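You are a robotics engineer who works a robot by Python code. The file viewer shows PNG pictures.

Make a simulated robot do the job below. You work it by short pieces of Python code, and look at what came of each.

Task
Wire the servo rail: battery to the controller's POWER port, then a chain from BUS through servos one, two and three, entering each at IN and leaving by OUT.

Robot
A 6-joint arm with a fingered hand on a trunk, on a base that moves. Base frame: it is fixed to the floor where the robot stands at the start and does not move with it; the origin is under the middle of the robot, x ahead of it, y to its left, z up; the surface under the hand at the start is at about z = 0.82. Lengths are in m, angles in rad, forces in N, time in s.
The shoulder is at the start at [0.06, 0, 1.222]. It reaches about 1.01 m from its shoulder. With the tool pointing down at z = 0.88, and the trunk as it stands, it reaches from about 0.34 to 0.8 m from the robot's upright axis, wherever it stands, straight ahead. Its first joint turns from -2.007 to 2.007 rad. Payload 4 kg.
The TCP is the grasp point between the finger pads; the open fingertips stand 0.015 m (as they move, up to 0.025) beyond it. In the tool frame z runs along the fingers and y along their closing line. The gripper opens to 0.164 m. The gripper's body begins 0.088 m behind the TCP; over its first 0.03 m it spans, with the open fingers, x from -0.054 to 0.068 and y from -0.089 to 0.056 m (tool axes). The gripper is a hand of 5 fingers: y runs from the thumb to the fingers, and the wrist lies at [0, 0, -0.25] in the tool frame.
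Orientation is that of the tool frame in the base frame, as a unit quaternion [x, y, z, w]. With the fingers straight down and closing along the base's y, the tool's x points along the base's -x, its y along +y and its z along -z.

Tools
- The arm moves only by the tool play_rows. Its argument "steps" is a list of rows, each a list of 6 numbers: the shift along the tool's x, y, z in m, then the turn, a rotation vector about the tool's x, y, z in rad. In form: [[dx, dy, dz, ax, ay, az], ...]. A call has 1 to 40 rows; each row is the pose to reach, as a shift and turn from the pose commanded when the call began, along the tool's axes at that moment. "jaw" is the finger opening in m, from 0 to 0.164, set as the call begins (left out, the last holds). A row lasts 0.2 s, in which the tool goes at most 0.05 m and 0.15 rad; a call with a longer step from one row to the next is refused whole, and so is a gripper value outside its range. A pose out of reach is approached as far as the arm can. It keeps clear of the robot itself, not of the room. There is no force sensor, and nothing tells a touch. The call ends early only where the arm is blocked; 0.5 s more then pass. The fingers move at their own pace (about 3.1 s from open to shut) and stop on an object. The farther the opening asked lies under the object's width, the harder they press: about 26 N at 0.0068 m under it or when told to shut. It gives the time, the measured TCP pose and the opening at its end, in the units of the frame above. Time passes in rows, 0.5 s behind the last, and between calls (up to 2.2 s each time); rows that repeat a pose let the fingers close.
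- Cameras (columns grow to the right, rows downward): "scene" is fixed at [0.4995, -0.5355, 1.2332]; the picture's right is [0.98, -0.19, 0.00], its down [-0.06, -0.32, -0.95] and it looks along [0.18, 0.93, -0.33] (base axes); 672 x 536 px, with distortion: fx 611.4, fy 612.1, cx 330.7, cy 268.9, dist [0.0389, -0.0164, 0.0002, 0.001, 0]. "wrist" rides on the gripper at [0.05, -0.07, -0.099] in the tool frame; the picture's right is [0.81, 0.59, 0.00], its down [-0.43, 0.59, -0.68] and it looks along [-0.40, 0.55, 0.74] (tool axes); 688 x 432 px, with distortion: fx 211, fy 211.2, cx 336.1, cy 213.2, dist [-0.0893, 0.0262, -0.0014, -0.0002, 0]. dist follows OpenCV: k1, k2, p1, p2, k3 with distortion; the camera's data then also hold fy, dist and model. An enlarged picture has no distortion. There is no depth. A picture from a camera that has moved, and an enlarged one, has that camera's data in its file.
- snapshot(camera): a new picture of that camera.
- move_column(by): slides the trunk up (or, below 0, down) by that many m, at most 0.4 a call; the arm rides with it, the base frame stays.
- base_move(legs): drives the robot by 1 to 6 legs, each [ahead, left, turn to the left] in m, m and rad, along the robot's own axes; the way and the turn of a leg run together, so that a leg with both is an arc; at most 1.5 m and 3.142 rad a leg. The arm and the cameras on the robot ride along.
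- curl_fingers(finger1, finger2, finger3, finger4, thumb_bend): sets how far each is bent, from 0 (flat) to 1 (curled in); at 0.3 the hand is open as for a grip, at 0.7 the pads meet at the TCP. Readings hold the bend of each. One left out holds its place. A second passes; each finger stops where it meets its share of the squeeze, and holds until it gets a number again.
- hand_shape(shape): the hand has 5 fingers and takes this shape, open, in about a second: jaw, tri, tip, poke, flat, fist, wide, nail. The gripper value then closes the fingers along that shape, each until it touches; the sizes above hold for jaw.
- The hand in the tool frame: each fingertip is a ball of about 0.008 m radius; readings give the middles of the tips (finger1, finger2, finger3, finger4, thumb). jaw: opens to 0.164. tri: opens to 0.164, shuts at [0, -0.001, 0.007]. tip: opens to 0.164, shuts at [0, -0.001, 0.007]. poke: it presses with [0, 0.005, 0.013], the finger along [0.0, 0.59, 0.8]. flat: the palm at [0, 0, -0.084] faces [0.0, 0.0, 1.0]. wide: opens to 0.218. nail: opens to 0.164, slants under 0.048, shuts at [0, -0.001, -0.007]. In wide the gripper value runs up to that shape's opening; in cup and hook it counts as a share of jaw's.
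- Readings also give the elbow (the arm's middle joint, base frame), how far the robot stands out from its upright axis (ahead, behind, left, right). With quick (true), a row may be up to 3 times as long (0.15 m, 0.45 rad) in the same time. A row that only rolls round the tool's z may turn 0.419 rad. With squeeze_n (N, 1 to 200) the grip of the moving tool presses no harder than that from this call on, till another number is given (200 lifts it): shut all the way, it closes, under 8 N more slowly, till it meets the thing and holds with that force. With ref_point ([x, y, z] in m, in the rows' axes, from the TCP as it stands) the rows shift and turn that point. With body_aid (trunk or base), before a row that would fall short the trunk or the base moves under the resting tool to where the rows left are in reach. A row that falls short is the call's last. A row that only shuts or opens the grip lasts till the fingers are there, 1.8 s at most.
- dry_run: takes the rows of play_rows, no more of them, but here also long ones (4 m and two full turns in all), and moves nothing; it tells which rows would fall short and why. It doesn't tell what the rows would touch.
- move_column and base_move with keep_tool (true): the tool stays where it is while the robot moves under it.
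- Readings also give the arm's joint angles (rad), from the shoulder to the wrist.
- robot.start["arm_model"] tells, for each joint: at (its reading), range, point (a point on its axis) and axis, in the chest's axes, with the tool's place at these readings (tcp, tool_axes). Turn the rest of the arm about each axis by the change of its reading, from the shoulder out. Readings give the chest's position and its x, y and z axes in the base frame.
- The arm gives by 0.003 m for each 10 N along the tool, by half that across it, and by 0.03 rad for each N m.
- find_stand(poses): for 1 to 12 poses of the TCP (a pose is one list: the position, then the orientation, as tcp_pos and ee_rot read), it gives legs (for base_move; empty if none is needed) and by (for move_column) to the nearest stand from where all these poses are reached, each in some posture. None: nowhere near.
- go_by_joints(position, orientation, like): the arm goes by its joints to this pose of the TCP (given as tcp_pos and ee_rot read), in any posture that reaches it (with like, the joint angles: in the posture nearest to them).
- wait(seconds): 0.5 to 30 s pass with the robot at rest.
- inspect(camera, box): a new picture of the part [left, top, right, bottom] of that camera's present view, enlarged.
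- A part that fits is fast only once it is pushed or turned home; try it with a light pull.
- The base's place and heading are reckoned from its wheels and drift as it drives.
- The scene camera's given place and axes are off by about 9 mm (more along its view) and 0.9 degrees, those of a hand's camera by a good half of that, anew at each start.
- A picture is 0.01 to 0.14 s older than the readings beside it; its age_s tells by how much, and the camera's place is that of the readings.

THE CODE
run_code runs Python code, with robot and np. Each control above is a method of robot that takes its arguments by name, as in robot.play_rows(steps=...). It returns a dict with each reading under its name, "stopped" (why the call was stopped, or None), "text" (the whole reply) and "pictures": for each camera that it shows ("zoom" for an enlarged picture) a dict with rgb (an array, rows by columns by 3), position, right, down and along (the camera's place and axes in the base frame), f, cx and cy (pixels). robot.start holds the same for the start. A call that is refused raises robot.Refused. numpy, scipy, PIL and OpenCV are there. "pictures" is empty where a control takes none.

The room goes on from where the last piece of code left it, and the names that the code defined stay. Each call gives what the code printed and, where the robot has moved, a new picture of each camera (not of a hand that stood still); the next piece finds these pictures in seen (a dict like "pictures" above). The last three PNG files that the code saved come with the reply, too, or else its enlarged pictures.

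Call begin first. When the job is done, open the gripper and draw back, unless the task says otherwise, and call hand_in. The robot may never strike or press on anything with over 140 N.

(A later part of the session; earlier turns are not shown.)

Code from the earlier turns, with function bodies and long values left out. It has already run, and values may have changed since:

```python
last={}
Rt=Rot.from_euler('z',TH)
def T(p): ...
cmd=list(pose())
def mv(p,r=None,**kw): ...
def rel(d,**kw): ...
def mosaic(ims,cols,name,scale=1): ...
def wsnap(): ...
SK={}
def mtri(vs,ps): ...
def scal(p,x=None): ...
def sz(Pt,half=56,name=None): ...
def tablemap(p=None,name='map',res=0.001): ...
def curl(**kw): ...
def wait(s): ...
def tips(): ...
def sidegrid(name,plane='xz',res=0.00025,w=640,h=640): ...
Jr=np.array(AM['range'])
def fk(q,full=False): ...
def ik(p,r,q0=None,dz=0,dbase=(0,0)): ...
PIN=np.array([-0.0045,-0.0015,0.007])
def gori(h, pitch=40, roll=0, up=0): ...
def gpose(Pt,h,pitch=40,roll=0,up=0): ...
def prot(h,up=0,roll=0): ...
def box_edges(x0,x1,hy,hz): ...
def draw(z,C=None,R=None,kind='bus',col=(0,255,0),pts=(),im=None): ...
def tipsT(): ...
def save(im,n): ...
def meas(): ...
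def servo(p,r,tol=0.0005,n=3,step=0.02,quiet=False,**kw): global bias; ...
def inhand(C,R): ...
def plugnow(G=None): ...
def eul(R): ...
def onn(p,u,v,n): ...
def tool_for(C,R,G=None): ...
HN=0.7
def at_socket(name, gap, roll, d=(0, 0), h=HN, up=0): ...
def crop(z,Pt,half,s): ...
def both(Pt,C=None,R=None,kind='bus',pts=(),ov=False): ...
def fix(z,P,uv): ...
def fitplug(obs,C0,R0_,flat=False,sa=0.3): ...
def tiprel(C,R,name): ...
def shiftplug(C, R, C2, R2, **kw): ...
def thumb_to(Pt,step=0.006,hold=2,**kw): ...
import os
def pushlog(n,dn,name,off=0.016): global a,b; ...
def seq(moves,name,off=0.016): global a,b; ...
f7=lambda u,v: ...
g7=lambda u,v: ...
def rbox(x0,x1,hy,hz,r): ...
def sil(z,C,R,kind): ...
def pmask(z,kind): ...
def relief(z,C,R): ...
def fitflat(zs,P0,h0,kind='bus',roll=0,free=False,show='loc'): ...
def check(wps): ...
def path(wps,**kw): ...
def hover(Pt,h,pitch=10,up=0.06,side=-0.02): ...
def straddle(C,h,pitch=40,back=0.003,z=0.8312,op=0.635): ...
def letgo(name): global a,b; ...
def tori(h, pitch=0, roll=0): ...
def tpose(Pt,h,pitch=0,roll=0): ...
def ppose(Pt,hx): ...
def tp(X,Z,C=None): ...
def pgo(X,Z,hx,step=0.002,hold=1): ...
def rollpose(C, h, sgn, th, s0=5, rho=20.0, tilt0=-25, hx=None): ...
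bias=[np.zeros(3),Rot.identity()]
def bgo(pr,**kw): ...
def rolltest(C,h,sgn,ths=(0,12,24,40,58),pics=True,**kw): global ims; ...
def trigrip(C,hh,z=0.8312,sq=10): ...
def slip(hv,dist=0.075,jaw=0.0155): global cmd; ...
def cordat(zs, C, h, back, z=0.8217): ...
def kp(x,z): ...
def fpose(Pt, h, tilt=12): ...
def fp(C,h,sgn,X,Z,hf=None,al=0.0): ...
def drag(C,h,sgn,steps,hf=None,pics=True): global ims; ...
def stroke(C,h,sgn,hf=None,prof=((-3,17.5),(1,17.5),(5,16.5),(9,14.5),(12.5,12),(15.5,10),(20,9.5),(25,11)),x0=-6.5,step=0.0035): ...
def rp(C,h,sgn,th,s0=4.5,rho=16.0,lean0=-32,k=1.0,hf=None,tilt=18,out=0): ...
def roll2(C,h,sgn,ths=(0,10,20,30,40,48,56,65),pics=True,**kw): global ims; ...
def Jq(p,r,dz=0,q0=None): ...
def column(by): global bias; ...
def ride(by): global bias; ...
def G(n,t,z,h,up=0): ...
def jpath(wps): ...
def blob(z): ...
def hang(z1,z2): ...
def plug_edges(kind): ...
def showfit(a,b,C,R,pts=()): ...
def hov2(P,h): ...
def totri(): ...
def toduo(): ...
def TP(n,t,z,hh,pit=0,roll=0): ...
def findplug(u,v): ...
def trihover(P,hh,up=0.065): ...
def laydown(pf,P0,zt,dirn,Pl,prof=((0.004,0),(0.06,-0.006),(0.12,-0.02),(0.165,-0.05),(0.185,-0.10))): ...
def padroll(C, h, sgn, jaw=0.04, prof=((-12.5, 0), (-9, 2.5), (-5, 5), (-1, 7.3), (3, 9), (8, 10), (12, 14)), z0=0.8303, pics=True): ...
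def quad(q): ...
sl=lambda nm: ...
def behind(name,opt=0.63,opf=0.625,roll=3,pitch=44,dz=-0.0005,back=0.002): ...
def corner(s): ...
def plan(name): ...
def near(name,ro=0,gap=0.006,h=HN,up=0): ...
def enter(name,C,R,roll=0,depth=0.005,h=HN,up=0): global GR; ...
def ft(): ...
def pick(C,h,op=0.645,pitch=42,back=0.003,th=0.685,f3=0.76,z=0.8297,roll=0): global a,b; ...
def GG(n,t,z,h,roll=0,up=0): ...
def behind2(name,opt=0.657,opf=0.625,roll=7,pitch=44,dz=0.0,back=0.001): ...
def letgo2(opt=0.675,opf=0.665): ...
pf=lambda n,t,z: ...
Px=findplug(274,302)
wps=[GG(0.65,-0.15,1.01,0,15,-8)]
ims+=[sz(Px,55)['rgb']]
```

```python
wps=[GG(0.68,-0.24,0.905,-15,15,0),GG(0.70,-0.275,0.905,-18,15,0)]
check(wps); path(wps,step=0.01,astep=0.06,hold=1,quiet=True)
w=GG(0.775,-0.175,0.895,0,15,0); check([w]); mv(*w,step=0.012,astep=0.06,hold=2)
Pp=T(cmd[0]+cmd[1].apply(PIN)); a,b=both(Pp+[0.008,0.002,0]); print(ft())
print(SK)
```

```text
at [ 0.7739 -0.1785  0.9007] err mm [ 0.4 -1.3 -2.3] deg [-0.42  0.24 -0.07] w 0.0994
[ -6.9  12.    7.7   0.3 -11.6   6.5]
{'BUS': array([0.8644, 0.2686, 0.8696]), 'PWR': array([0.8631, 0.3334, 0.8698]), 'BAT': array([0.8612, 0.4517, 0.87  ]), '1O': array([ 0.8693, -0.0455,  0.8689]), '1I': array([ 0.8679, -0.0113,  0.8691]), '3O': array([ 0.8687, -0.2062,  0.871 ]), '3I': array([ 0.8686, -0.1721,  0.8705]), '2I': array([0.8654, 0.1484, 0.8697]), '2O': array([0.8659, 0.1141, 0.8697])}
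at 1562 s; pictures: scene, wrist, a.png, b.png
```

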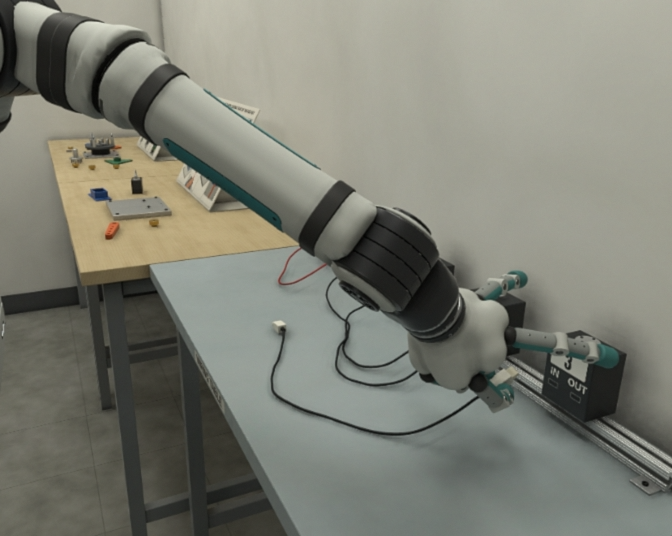

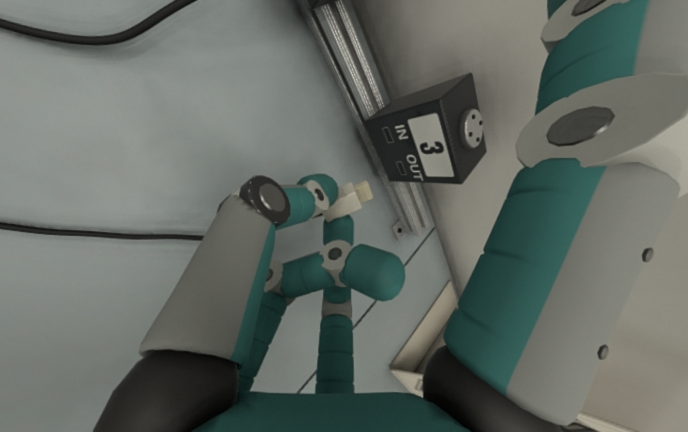

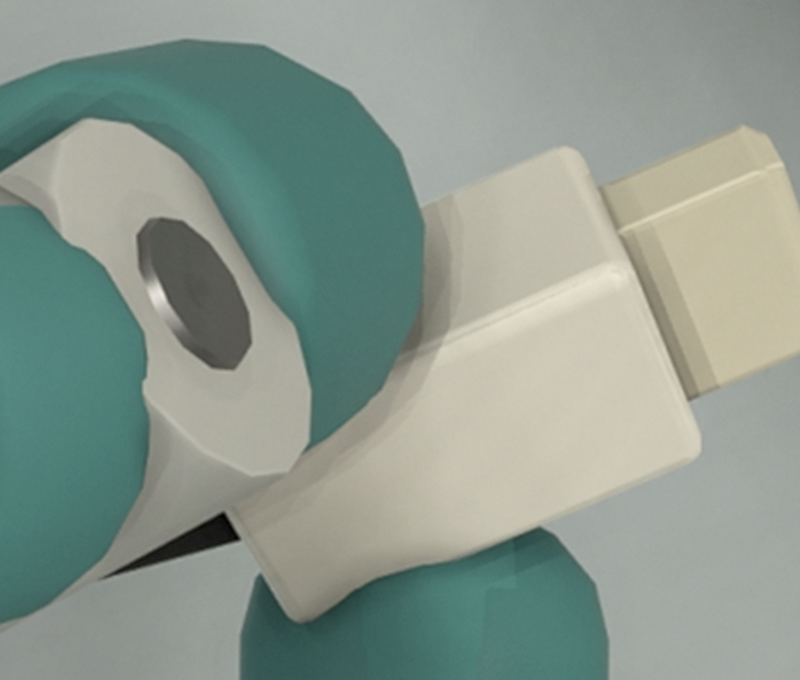

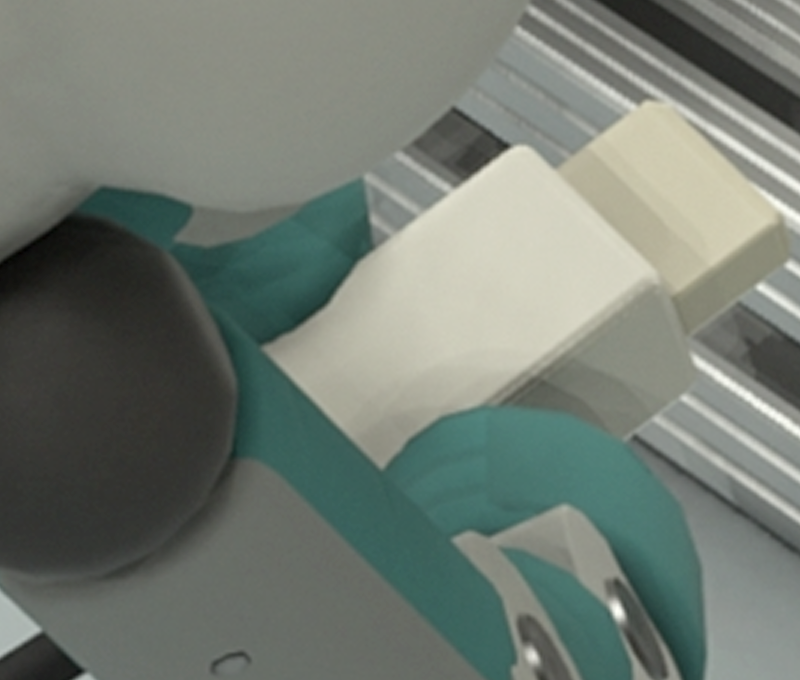

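```python
C,R=fitplug([(a,{'FTL':(620,266),'FTR':(703,455),'RTR':(298,626),'FBL':(570,144),'bTL':(783,165),'bBL':(745,125),'eTL':(420,352),'eTR':(540,527)}),(b,{'FTL':(520,143),'FTR':(658,277),'FBR':(696,380),'bTL':(660,103),'bTR':(787,222),'bBR':(790,255),'eTL':(380,250),'eTR':(520,385)})],Pp,prot(0,20,0),sa=1)
showfit(a,b,C,R); GR=inhand(C,R); plan('3I'); print(Pp)
Px=findplug(279,327); print(Px); save(sz(Px,30)['rgb'],'z')
```

```text
plug [ 0.784  -0.1771  0.8942] h,up,roll [-5.  30.4 13.1] rms mm 0.45
[[ 0.9399 -0.1086  0.9138]
 [ 0.9342 -0.246   0.9099]
 [ 0.8456 -0.1849  0.8726]
 [ 0.8563 -0.1734  0.9314]
 [ 0.846  -0.1603  0.8745]] ([0.53, 1.06, 0.59, 0.14, 1.31, 0.76], np.float64(0.0))
z [ 0.2264  0.0232 -0.9737] cam [ 0.8536 -0.0934  0.9862]
[ 0.775 -0.175  0.895]
[0.6536 0.1863 0.826 ]
at 1562 s; pictures: m.png, z.png
```

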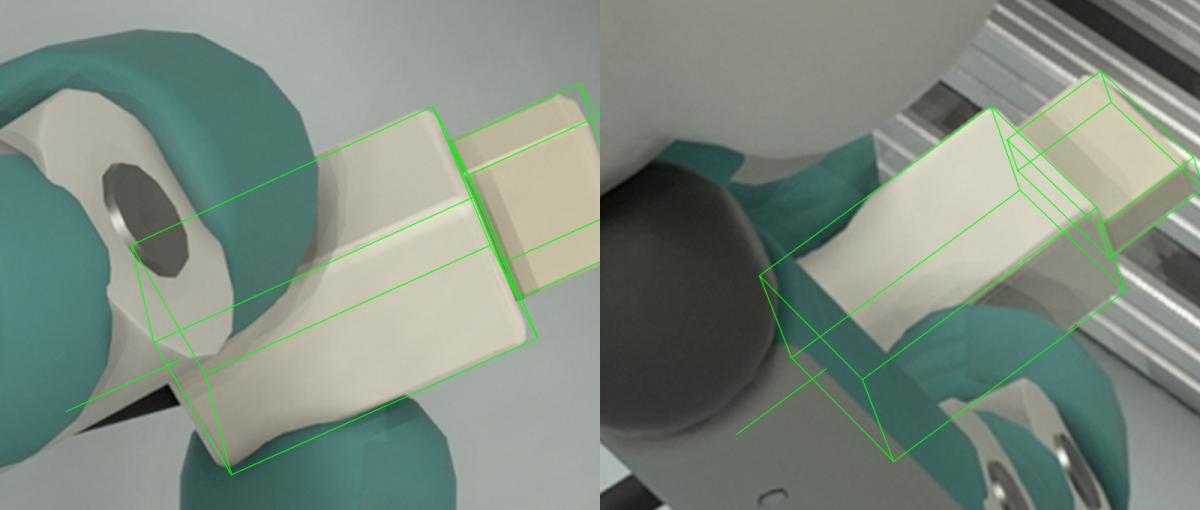

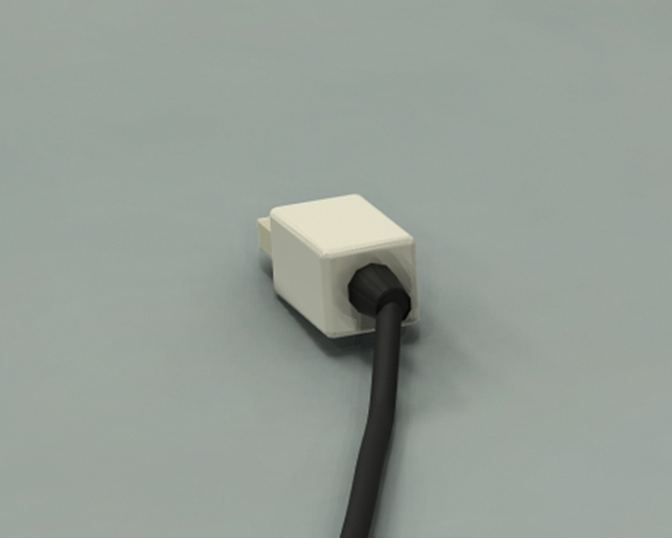

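```python
pm,rm=meas(); tp=np.array([T(pm+rm.apply(x)) for x in last['fingertips']])[[2,4]]
print('tips in plug frame',np.round(R.inv().apply(tp-C)*1000,1))
p,r=GG(0.74,-0.18,0.8297,0,0,0)
Cn=T(p+r.apply(GR[0])); Rn=Rt.inv()*r*GR[1]; print(Cn,eul(Rn))
for k in ('RBL','RBR','FBL','rel'): print(k,Cn+Rn.apply(corner(k)))
print(np.array([T(p+r.apply(x)) for x in last['fingertips']]),np.round(check([(p,r)]),2))
servo(p+[0,0,0.014],r,step=0.008,n=2,astep=0.05)
ims=[]; f0=ft()
for i,dz in enumerate([0.004,0.002,0.002,0.0015,0.0015,0.001]):
    rel([0,0,-dz],step=0.002,hold=1,quiet=True); pm,rm=meas()
    print(np.round(T(pm+rm.apply(PIN)),4),'err',np.round(T(pm-cmd[0]-bias[0])*1000,1),ft())
    a,b=both(np.array([0.748,-0.18,0.83])); ims+=[a['rgb'],b['rgb']]
    if np.abs(ft()-f0).max()>2.5: break
os.remove('a.png');os.remove('b.png'); mosaic(ims,4,'m',0.42)
```

```text
tips in plug frame [[ -6.2 -12.6   2. ]
 [ -5.5  12.    3.9]]
[ 0.7478 -0.1808  0.8312] [ 3.7 30.8 -3.9]
RBL [ 0.7407 -0.1753  0.82  ]
RBR [ 0.7411 -0.1879  0.8207]
FBL [ 0.7604 -0.174   0.8317]
rel [ 0.7295 -0.1819  0.8203]
[[ 0.8    -0.1118  0.9103]
 [ 0.7998 -0.2494  0.9111]
 [ 0.7418 -0.1936  0.8305]
 [ 0.7205 -0.1796  0.8858]
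 [ 0.7407 -0.1689  0.8311]] [ 0.74  0.56  0.    1.73  1.17  0.53 -0.43]
  pinch at [ 0.7414 -0.1807  0.8427] err mm [ 1.4 -0.7 -1. ] deg [ 0.16 -0.16  0.08] its 2 bias [ 0.4 -1.2  0.8]
[ 0.7405 -0.1788  0.8392] err [ 0.5  1.1 -0.5] [ -6.9  12.    7.7   0.3 -11.6   6.5]
[ 0.7413 -0.1795  0.8362] err [ 1.3  0.4 -1.5] [ -6.9  12.    7.7   0.3 -11.6   6.5]
[ 0.7407 -0.1792  0.8344] err [ 0.7  0.8 -1.3] [ -6.9  12.    7.7   0.3 -11.6   6.5]
[ 0.7416 -0.1805  0.8342] err [ 1.6 -0.6  0. ] [ -6.9  12.    7.7   0.3 -11.6   6.5]
[ 0.7418 -0.1799  0.8323] err [ 1.8  0.1 -0.4] [ -6.9  12.    7.7   0.3 -11.6   6.5]
[ 0.7426 -0.1806  0.8319] err [ 2.6 -0.6  0.2] [ -6.9  11.6   6.7   0.3 -11.6   6.5]
at 1569 s; pictures: scene, wrist, m.png
```

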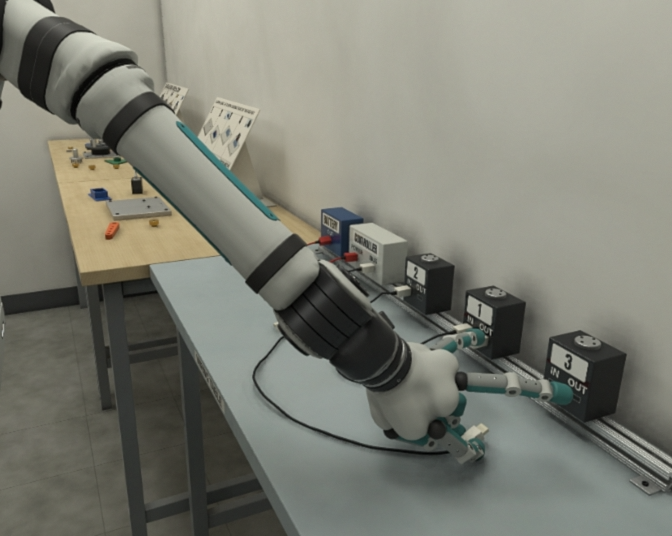

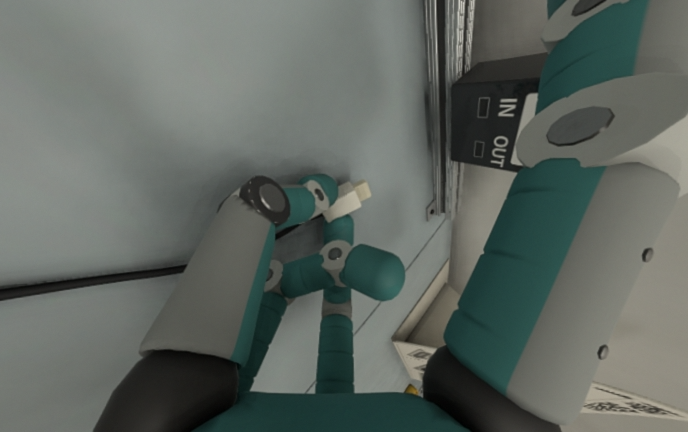

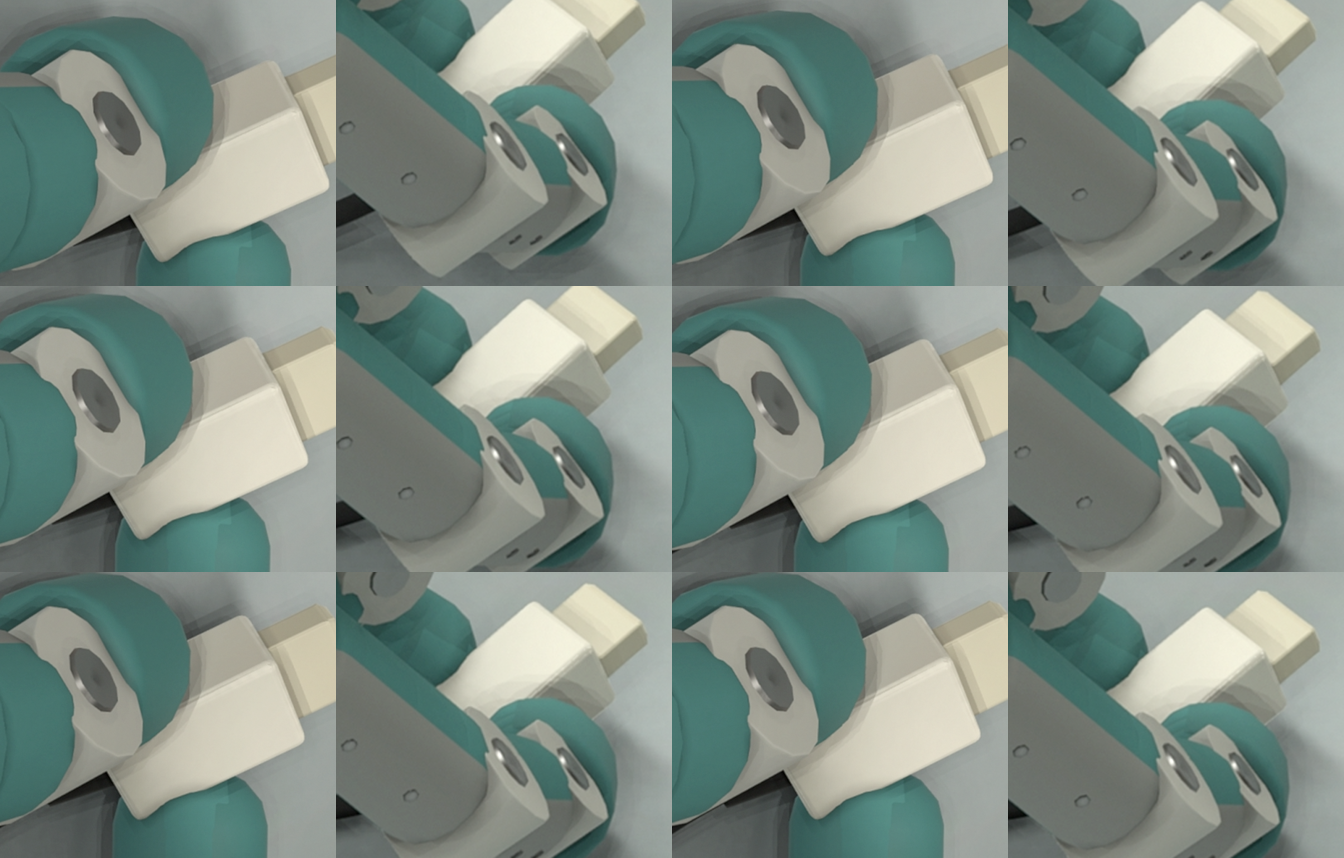

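```python
rel([0,0,0.008],step=0.003,hold=0,quiet=True)
def GP(n,t,z,pit,h=0,roll=2): return gpose(np.array([n,t,z]),h,pit,roll,0)
jpath([GP(0.735,-0.18,0.836,16)]); check([GP(0.735,-0.18,0.836,16)])
servo(*GP(0.735,-0.18,0.836,16),step=0.005,n=3,astep=0.06)
print(np.round(tipsT(),4)); f0=ft()
for i in range(10):
    rel([0,0,-0.001],step=0.002,hold=1,quiet=True); pm,rm=meas(); zz=T(pm+rm.apply(PIN))[2]; zc=0.836-0.001*(i+1); df=np.abs(ft()-f0).max()
    print(round(zz,4),round(zc,4),ft())
    if zz-zc>0.0018 or df>2.2 or zc<0.8275: break
a,b=both(np.array([0.742,-0.18,0.828]))
```

```text
[ 0.7376 -0.1803  0.844 ] [0.64 0.69 1.33 0.24 0.93 0.5 ] 0.0 minJ5 0.6
  pinch at [ 0.7345 -0.18    0.8367] err mm [-0.5 -0.   0.7] deg [-0.24  0.16 -0.17] its 3 bias [ 1.4 -1.4 -0.9]
[[ 0.8246 -0.1136  0.8818]
 [ 0.8244 -0.2511  0.8782]
 [ 0.735  -0.1933  0.8373]
 [ 0.7428 -0.1815  0.8956]
 [ 0.7348 -0.169   0.8382]]
0.8351 0.835 [ -6.9  11.6   6.7   0.3 -11.6   6.5]
0.8341 0.834 [ -6.9  11.6   6.7   0.3 -11.6   6.5]
0.834 0.833 [ -6.9  11.6   6.7   0.3 -11.6   6.5]
0.8331 0.832 [ -6.9  11.6   6.7   0.3 -11.6   6.5]
0.8306 0.831 [ -6.9  11.6   6.7   0.3 -11.6   6.5]
0.8297 0.83 [ -6.9  11.6   6.7   0.3 -11.6   6.5]
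0.8298 0.829 [ -6.9  11.6   6.7   0.3 -11.6   6.5]
0.8288 0.828 [ -6.9  11.6   6.7   0.3 -12.4   5.6]
0.8286 0.827 [ -5.8  12.1   5.9   0.6 -12.2   5.9]
at 1578 s; pictures: scene, wrist, a.png, b.png
```

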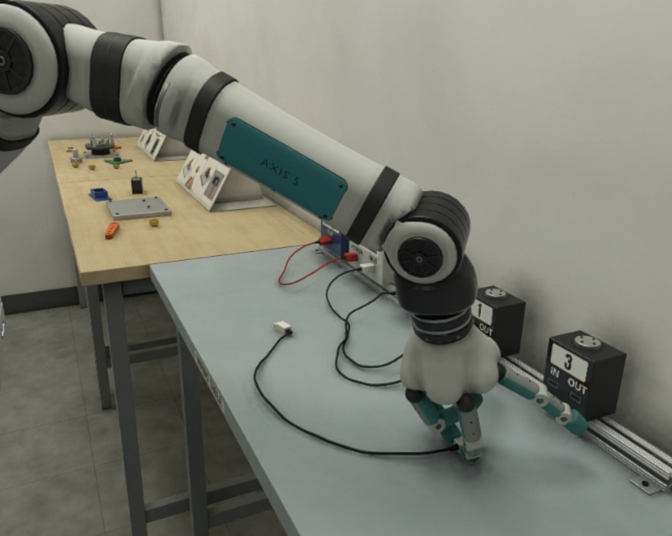

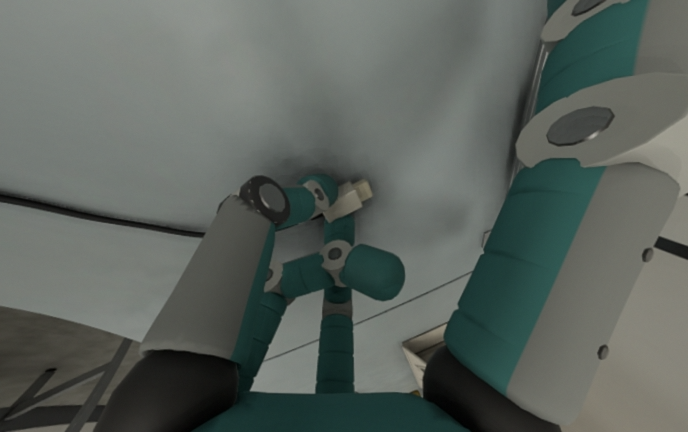

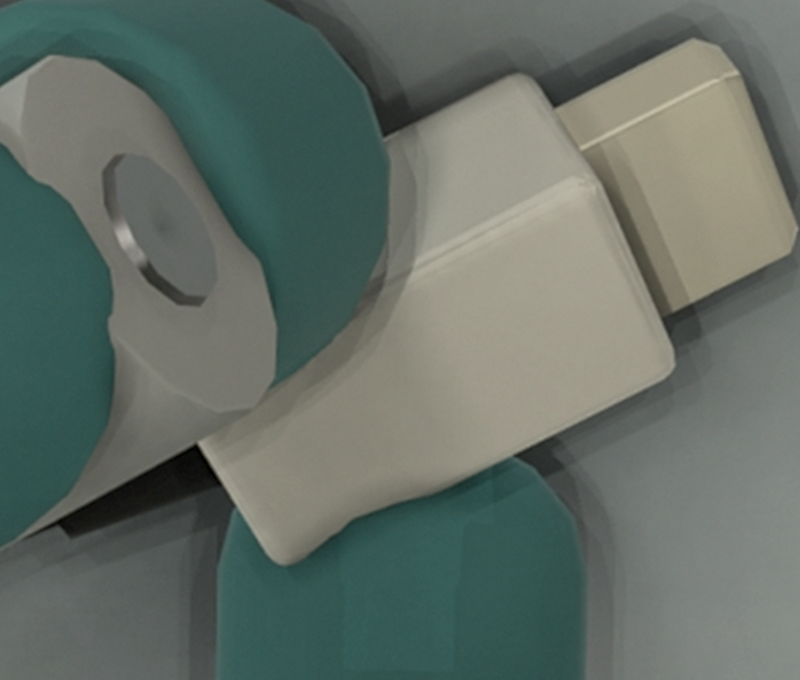

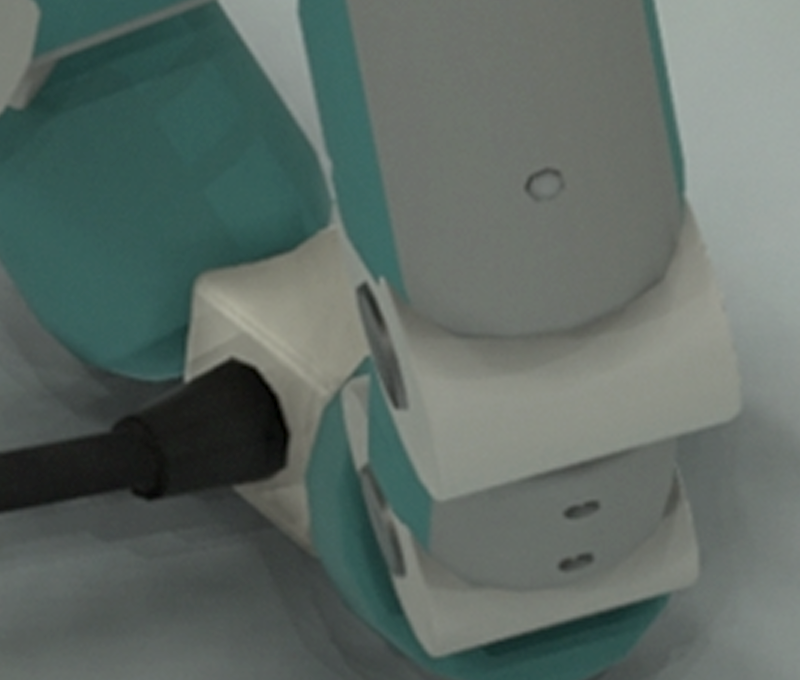

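```python
ims=[]
for pit,z in ((23,0.8272),(30,0.8275),(35,0.828)):
    p,r=GP(0.735+(pit-16)*0.00017,-0.18,z,pit)
    mv(p-bias[0],bias[1].inv()*r,step=0.002,astep=0.03,hold=3,quiet=True); pm,rm=meas()
    print(pit,np.round(T(pm+rm.apply(PIN)),4),ft())
    a,b=both(np.array([0.744,-0.18,0.828])); ims+=[a['rgb'],b['rgb']]
    if np.linalg.norm(ft()[:3]-ft()[3:])<21: break
mosaic(ims,4,'m',0.42)
```

```text
23 [ 0.7362 -0.1797  0.8289] [ -5.8  12.1   5.9   0.  -13.5   5.9]
30 [ 0.7364 -0.1794  0.8288] [ -5.8  12.1   5.9   0.4 -12.3   5.9]
35 [ 0.7377 -0.1794  0.829 ] [ -5.8  12.1   5.9   0.4 -12.3   5.9]
at 1583 s; pictures: scene, wrist, a.png, b.png, m.png
```

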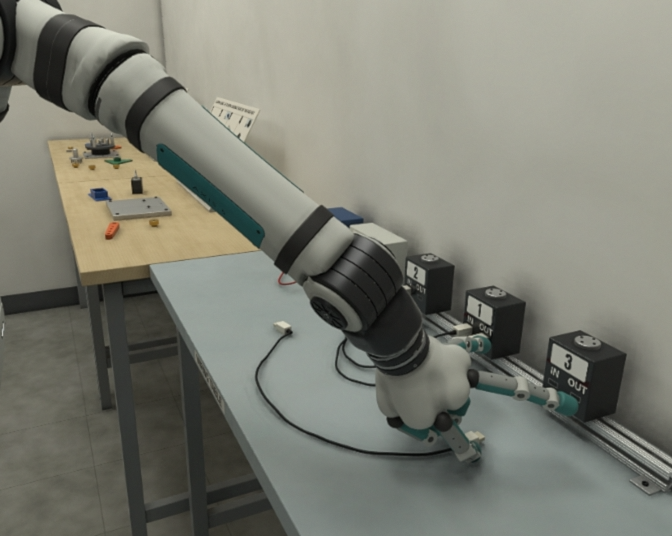

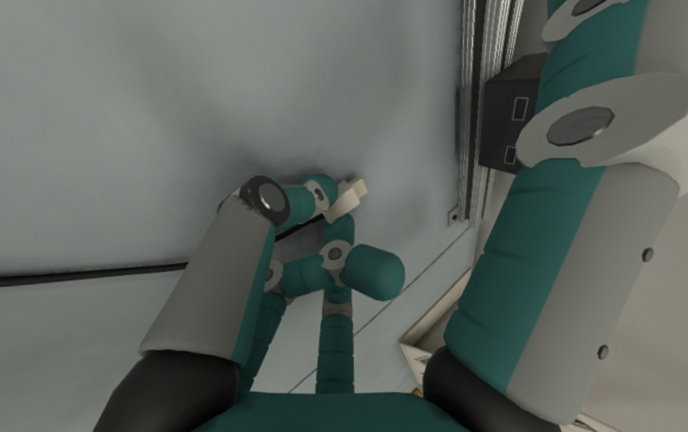

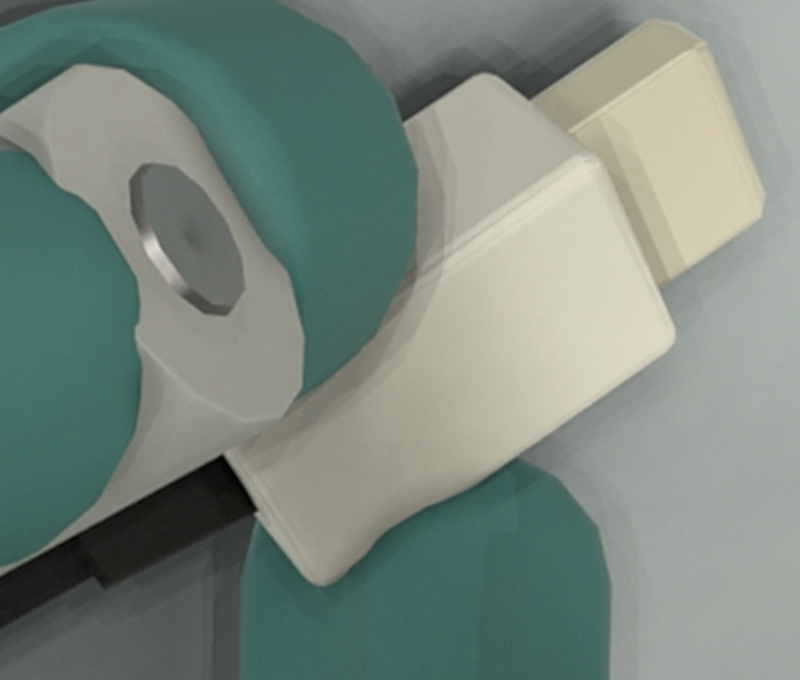

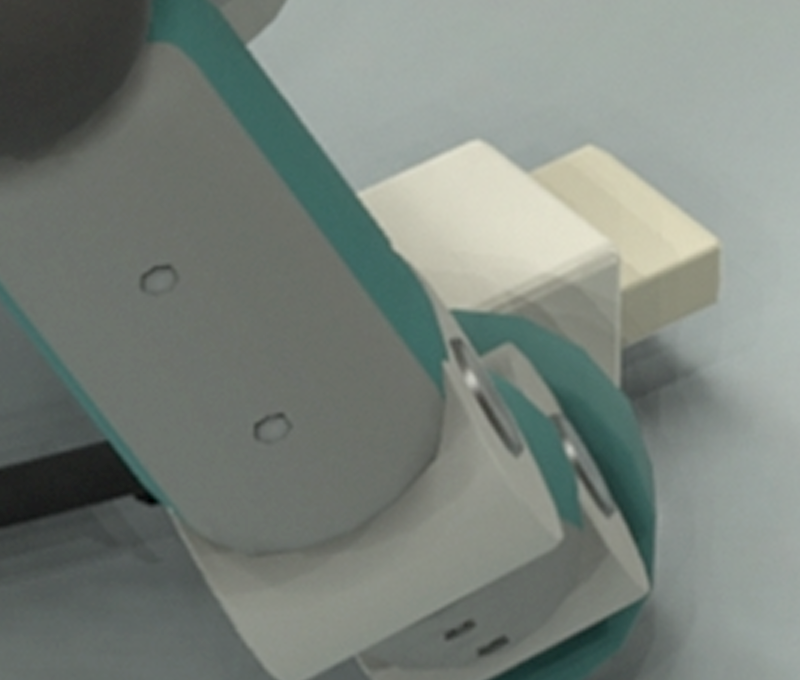

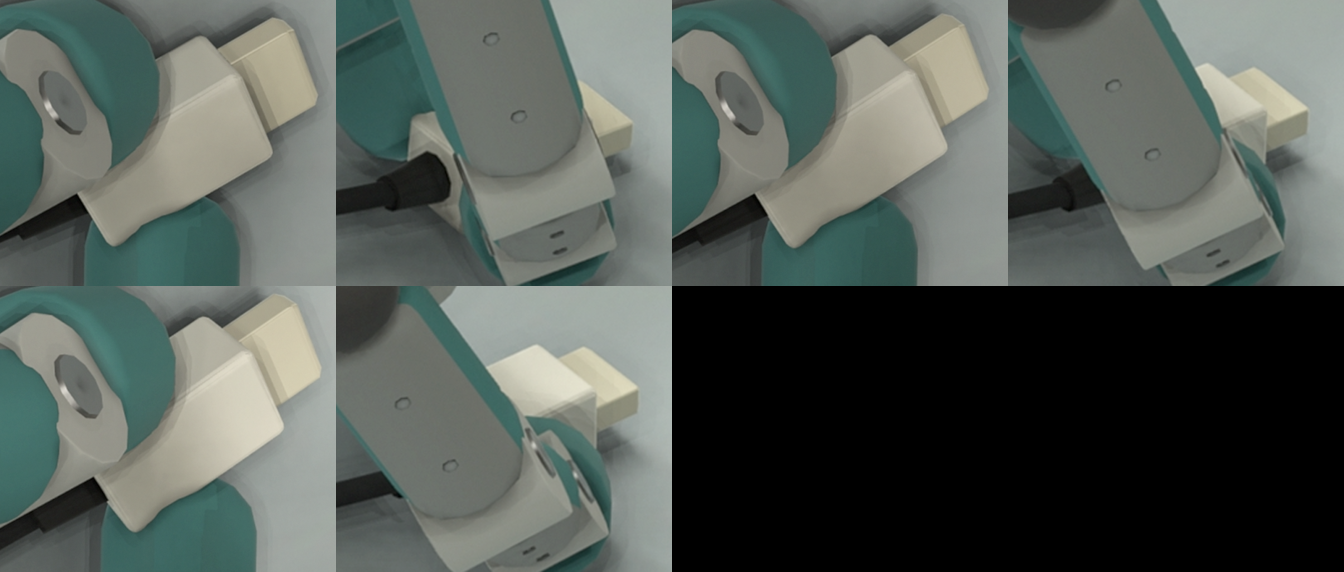

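```python
ims=[]
for pit,z,n in ((40,0.828,0.740),(45,0.8285,0.7425)):
    p,r=GP(n,-0.18,z,pit)
    mv(p-bias[0],bias[1].inv()*r,step=0.002,astep=0.03,hold=4,quiet=True); pm,rm=meas()
    print(pit,np.round(T(pm+rm.apply(PIN)),4),ft())
    a,b=both(np.array([0.748,-0.18,0.828])); ims+=[a['rgb'],b['rgb']]
rel([0,0,0.016],step=0.004,hold=0,quiet=True)
w=GG(0.775,-0.175,0.872,0,4,0); check([w]); mv(*w,step=0.01,astep=0.06,hold=2)
mosaic(ims,4,'m',0.42)
Pp=T(cmd[0]+cmd[1].apply(PIN)); a,b=both(Pp+[0.01,0.002,0]); print(ft())
```

```text
40 [ 0.7414 -0.1799  0.8284] [ -5.8  12.1   5.9   0.4 -12.3   5.9]
45 [ 0.7414 -0.1808  0.8296] [ -5.8  12.1   5.9   0.5 -13.7   6.3]
  at [ 0.7742 -0.1752  0.8784] err mm [ 0.7  0.4 -1.9] deg [-0.31 -0.21  0.2 ] w 0.0994
[ -5.8  12.1   5.9   0.5 -13.7   6.3]
at 1589 s; pictures: scene, wrist, m.png, a.png, b.png
```

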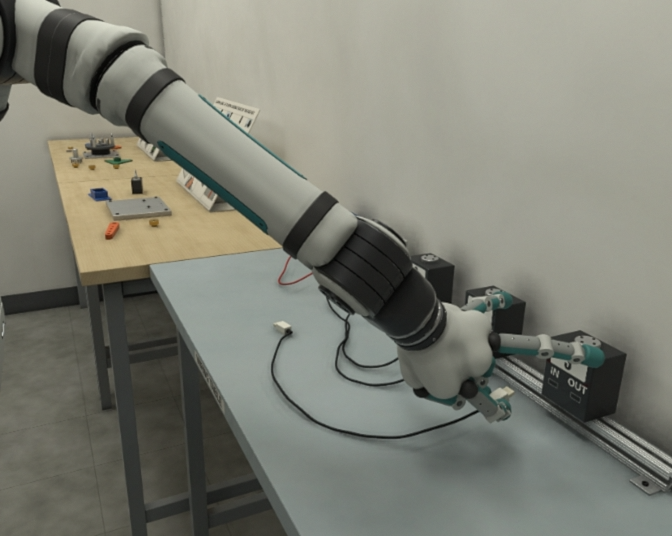

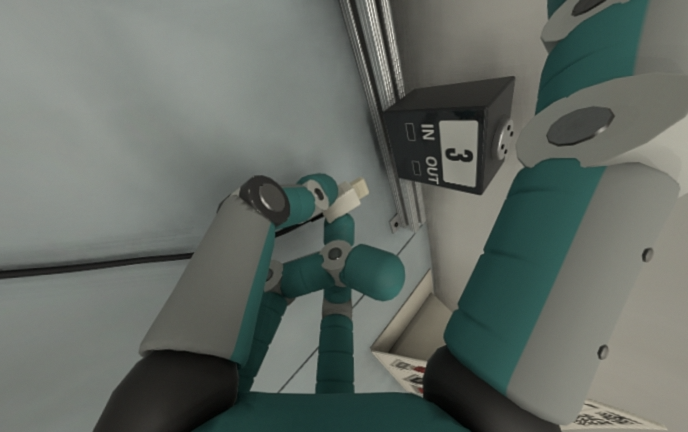

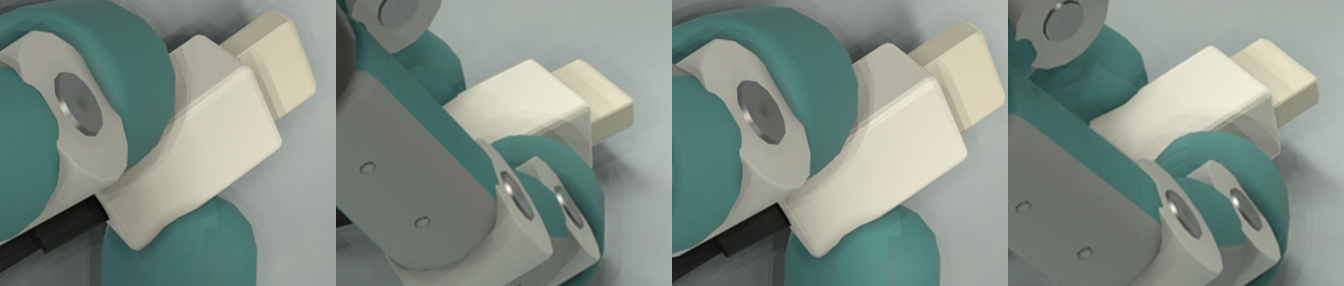

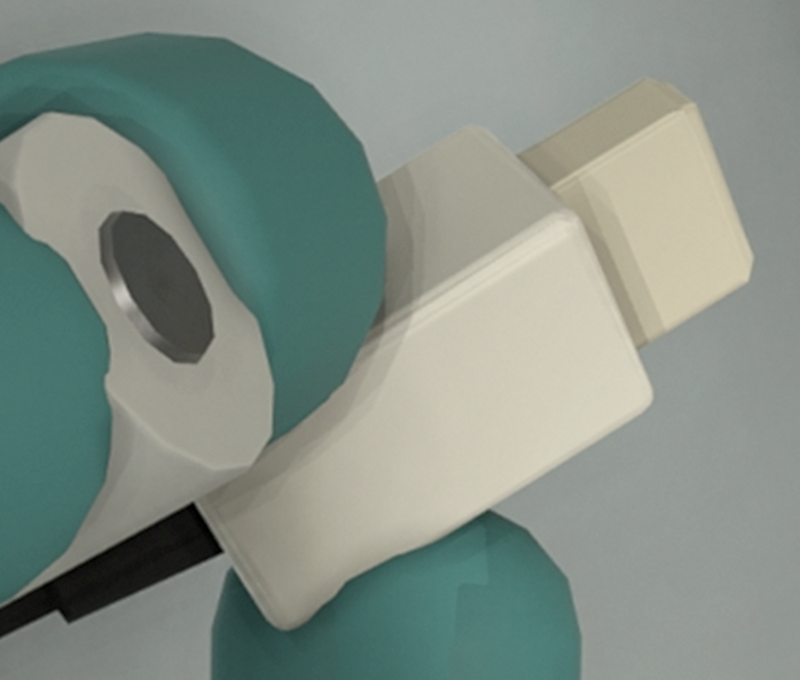

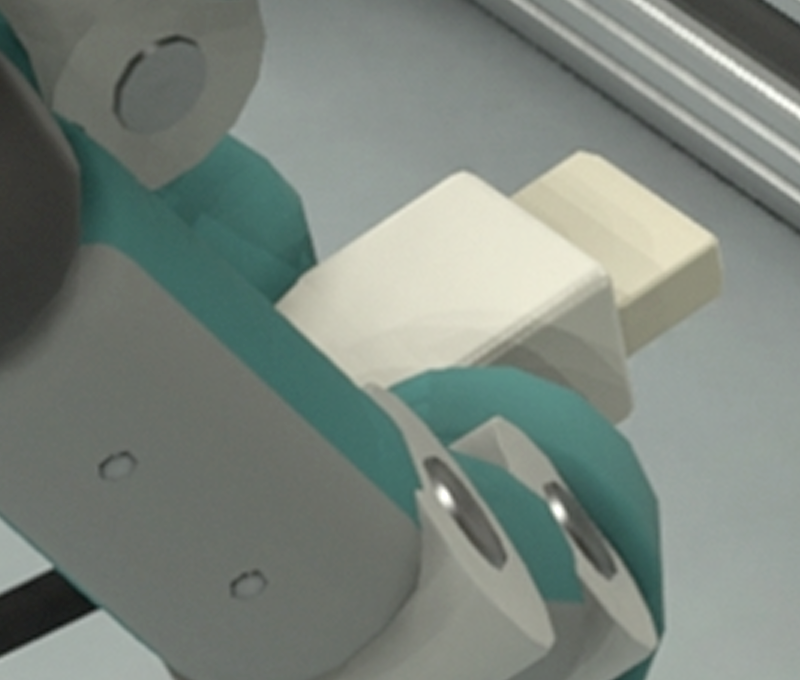

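```python
C,R=fitplug([(a,{'FTL':(573,213),'FTR':(656,402),'RTR':(282,635),'FBL':(472,122),'bTL':(694,103),'bTR':(754,272),'bBL':(650,77),'eTL':(400,328),'eTR':(495,508)}),(b,{'FTL':(464,168),'FTR':(607,272),'FBR':(636,415),'bTL':(587,149),'bTR':(718,241),'bBR':(722,292),'eTL':(330,258),'eTR':(480,355)})],Pp,prot(0,15,0),sa=1)
showfit(a,b,C,R); GR=inhand(C,R); plan('3I')
pm,rm=meas(); tp=np.array([T(pm+rm.apply(x)) for x in last['fingertips']])[[2,4]]
print('tips in plug frame',np.round(R.inv().apply(tp-C)*1000,1))
```

```text
plug [ 0.7839 -0.1754  0.8707] h,up,roll [ 2.8 17.8  0.9] rms mm 0.42
[[ 0.9291 -0.109   0.934 ]
 [ 0.9222 -0.2464  0.9305]
 [ 0.8459 -0.1846  0.875 ]
 [ 0.8427 -0.1724  0.9325]
 [ 0.8457 -0.158   0.8746]] ([0.56, 0.82, 1.07, 0.32, 0.89, 0.6], np.float64(0.0))
z [ 0.4469  0.0053 -0.8946] cam [ 0.8286 -0.0916  0.9841]
tips in plug frame [[ -5.9 -12.2   4.4]
 [ -5.8  14.3   4. ]]
at 1589 s; pictures: m.png
```

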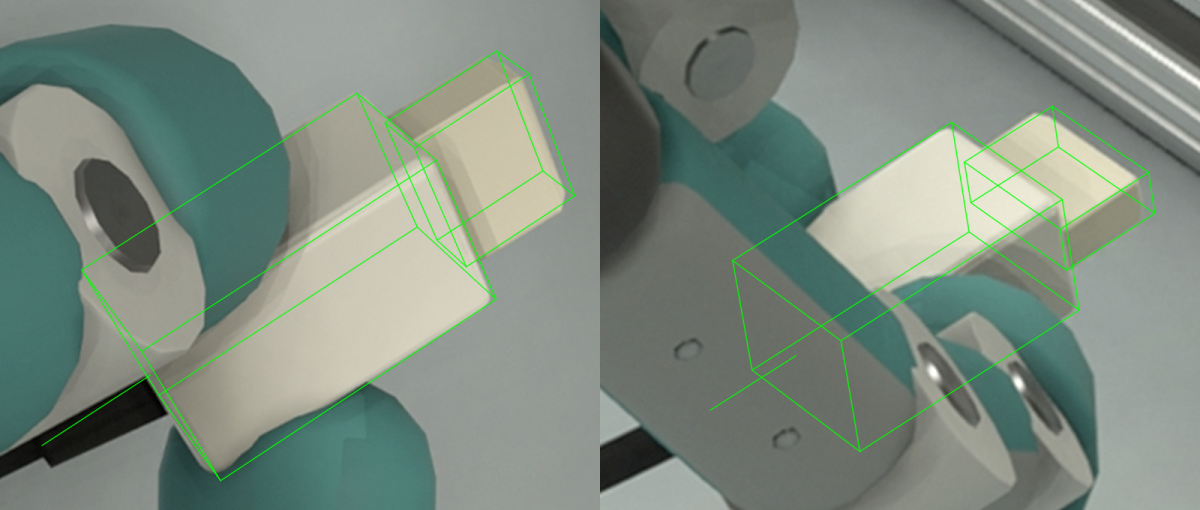

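```python
print(HN)
a,b=near('3I',0,gap=0.007,h=HN+1,up=3); C,R=plugnow(); print(C,eul(R)); print(np.round(tipsT(),4))
```

```text
0.7
tips at half depth [ 0.9246 -0.1082  0.9368  0.9203 -0.2456  0.9329] [0.58 0.79 0.   1.13 0.39 0.82 0.51]
  pinch at [ 0.8323 -0.1723  0.8714] err mm [ 0.  -0.5 -0.1] deg [-0.09  0.38  0.2 ] its 2 bias [ 0.6 -1.2 -1.3]
[ -5.8  12.1   5.9   0.5 -13.7   6.3]
[ 0.8396 -0.1733  0.8692] [ 1.9  2.6 -0.1]
[[ 0.9126 -0.109   0.9362]
 [ 0.9087 -0.2465  0.9324]
 [ 0.8338 -0.1862  0.8734]
 [ 0.8277 -0.1742  0.9307]
 [ 0.833  -0.1597  0.873 ]]
at 1592 s; pictures: scene, wrist, a.png, b.png
```

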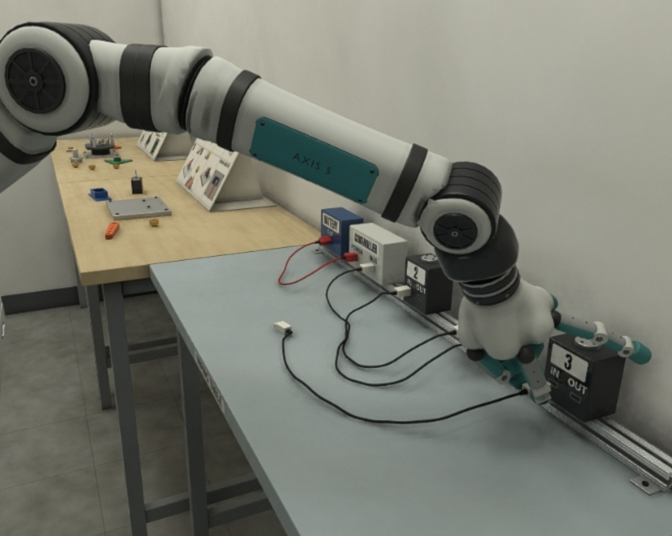

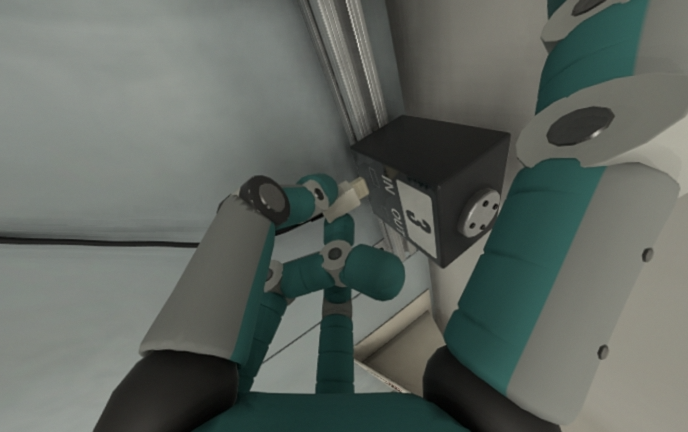

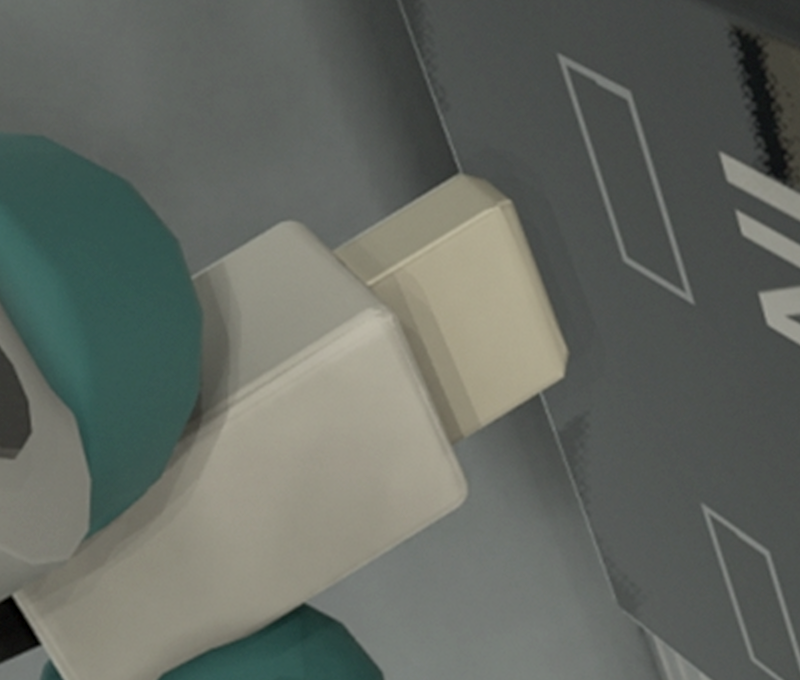

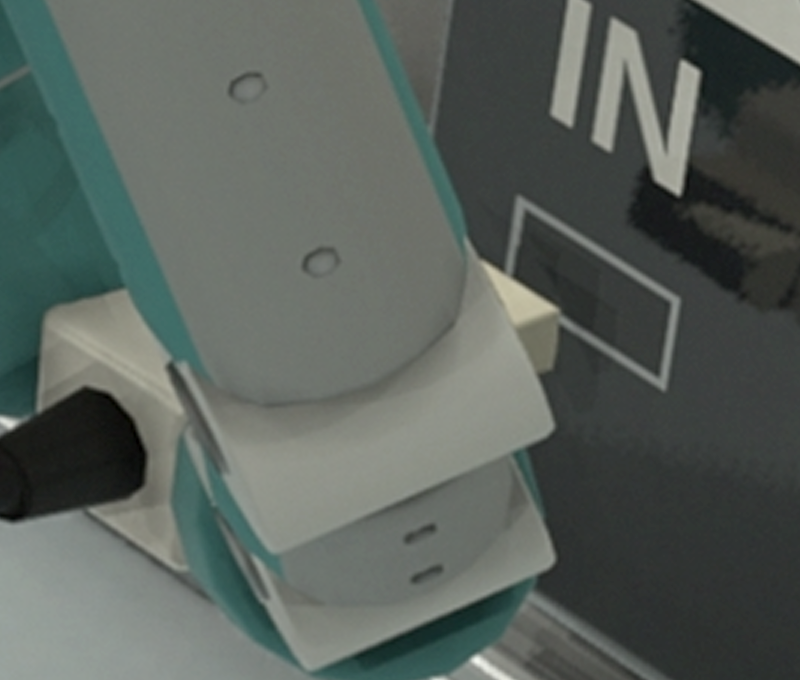

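```python
a2=fix(a,SK['3I'],quad([(560,55),(631,94),(692,302),(625,259)])); b2=fix(b,SK['3I'],quad([(519,197),(680,299),(666,390),(506,288)]))
C,R=fitplug([(a2,{'FTL':(388,311),'FTR':(470,498),'FBL':(291,217),'bTL':(511,202),'bTR':(570,368),'bBL':(465,173),'eTL':(220,420),'eTR':(320,597)}),(b2,{'bTR':(559,310),'bBR':(553,366),'RTL':(45,307),'RBR':(180,574)})],C,R,sa=0.1)
d=tiprel(C,R,'3I'); showfit(a2,b2,C,R,pts=sl('3I'))
if np.abs(d[1:]).max()<3 and abs(eul(R)[2])<7: enter('3I',C,R,roll=0,depth=0.0035,h=HN+0.5,up=3)
print(np.round(tipsT(),4))
```

```text
shift mm [ 0.1 -0.4  0.3]
  shift mm [-0.1  0.2  0.1]
plug [ 0.8394 -0.1728  0.8707] h,up,roll [ 2.1  3.6 -0.9] rms mm 0.39
  tip rel socket (in, left, up) mm [-7.3  0.2  1.5]
0 err [-0.5  1.7  1. ] tips [ -7.3  12.7   6.    0.5 -13.7   6.3]
[[ 0.9246 -0.1075  0.936 ]
 [ 0.9188 -0.2449  0.9303]
 [ 0.8434 -0.1837  0.8718]
 [ 0.8388 -0.1715  0.93  ]
 [ 0.8441 -0.1562  0.8725]]
at 1595 s; pictures: scene, wrist, m.png, a.png, b.png
```

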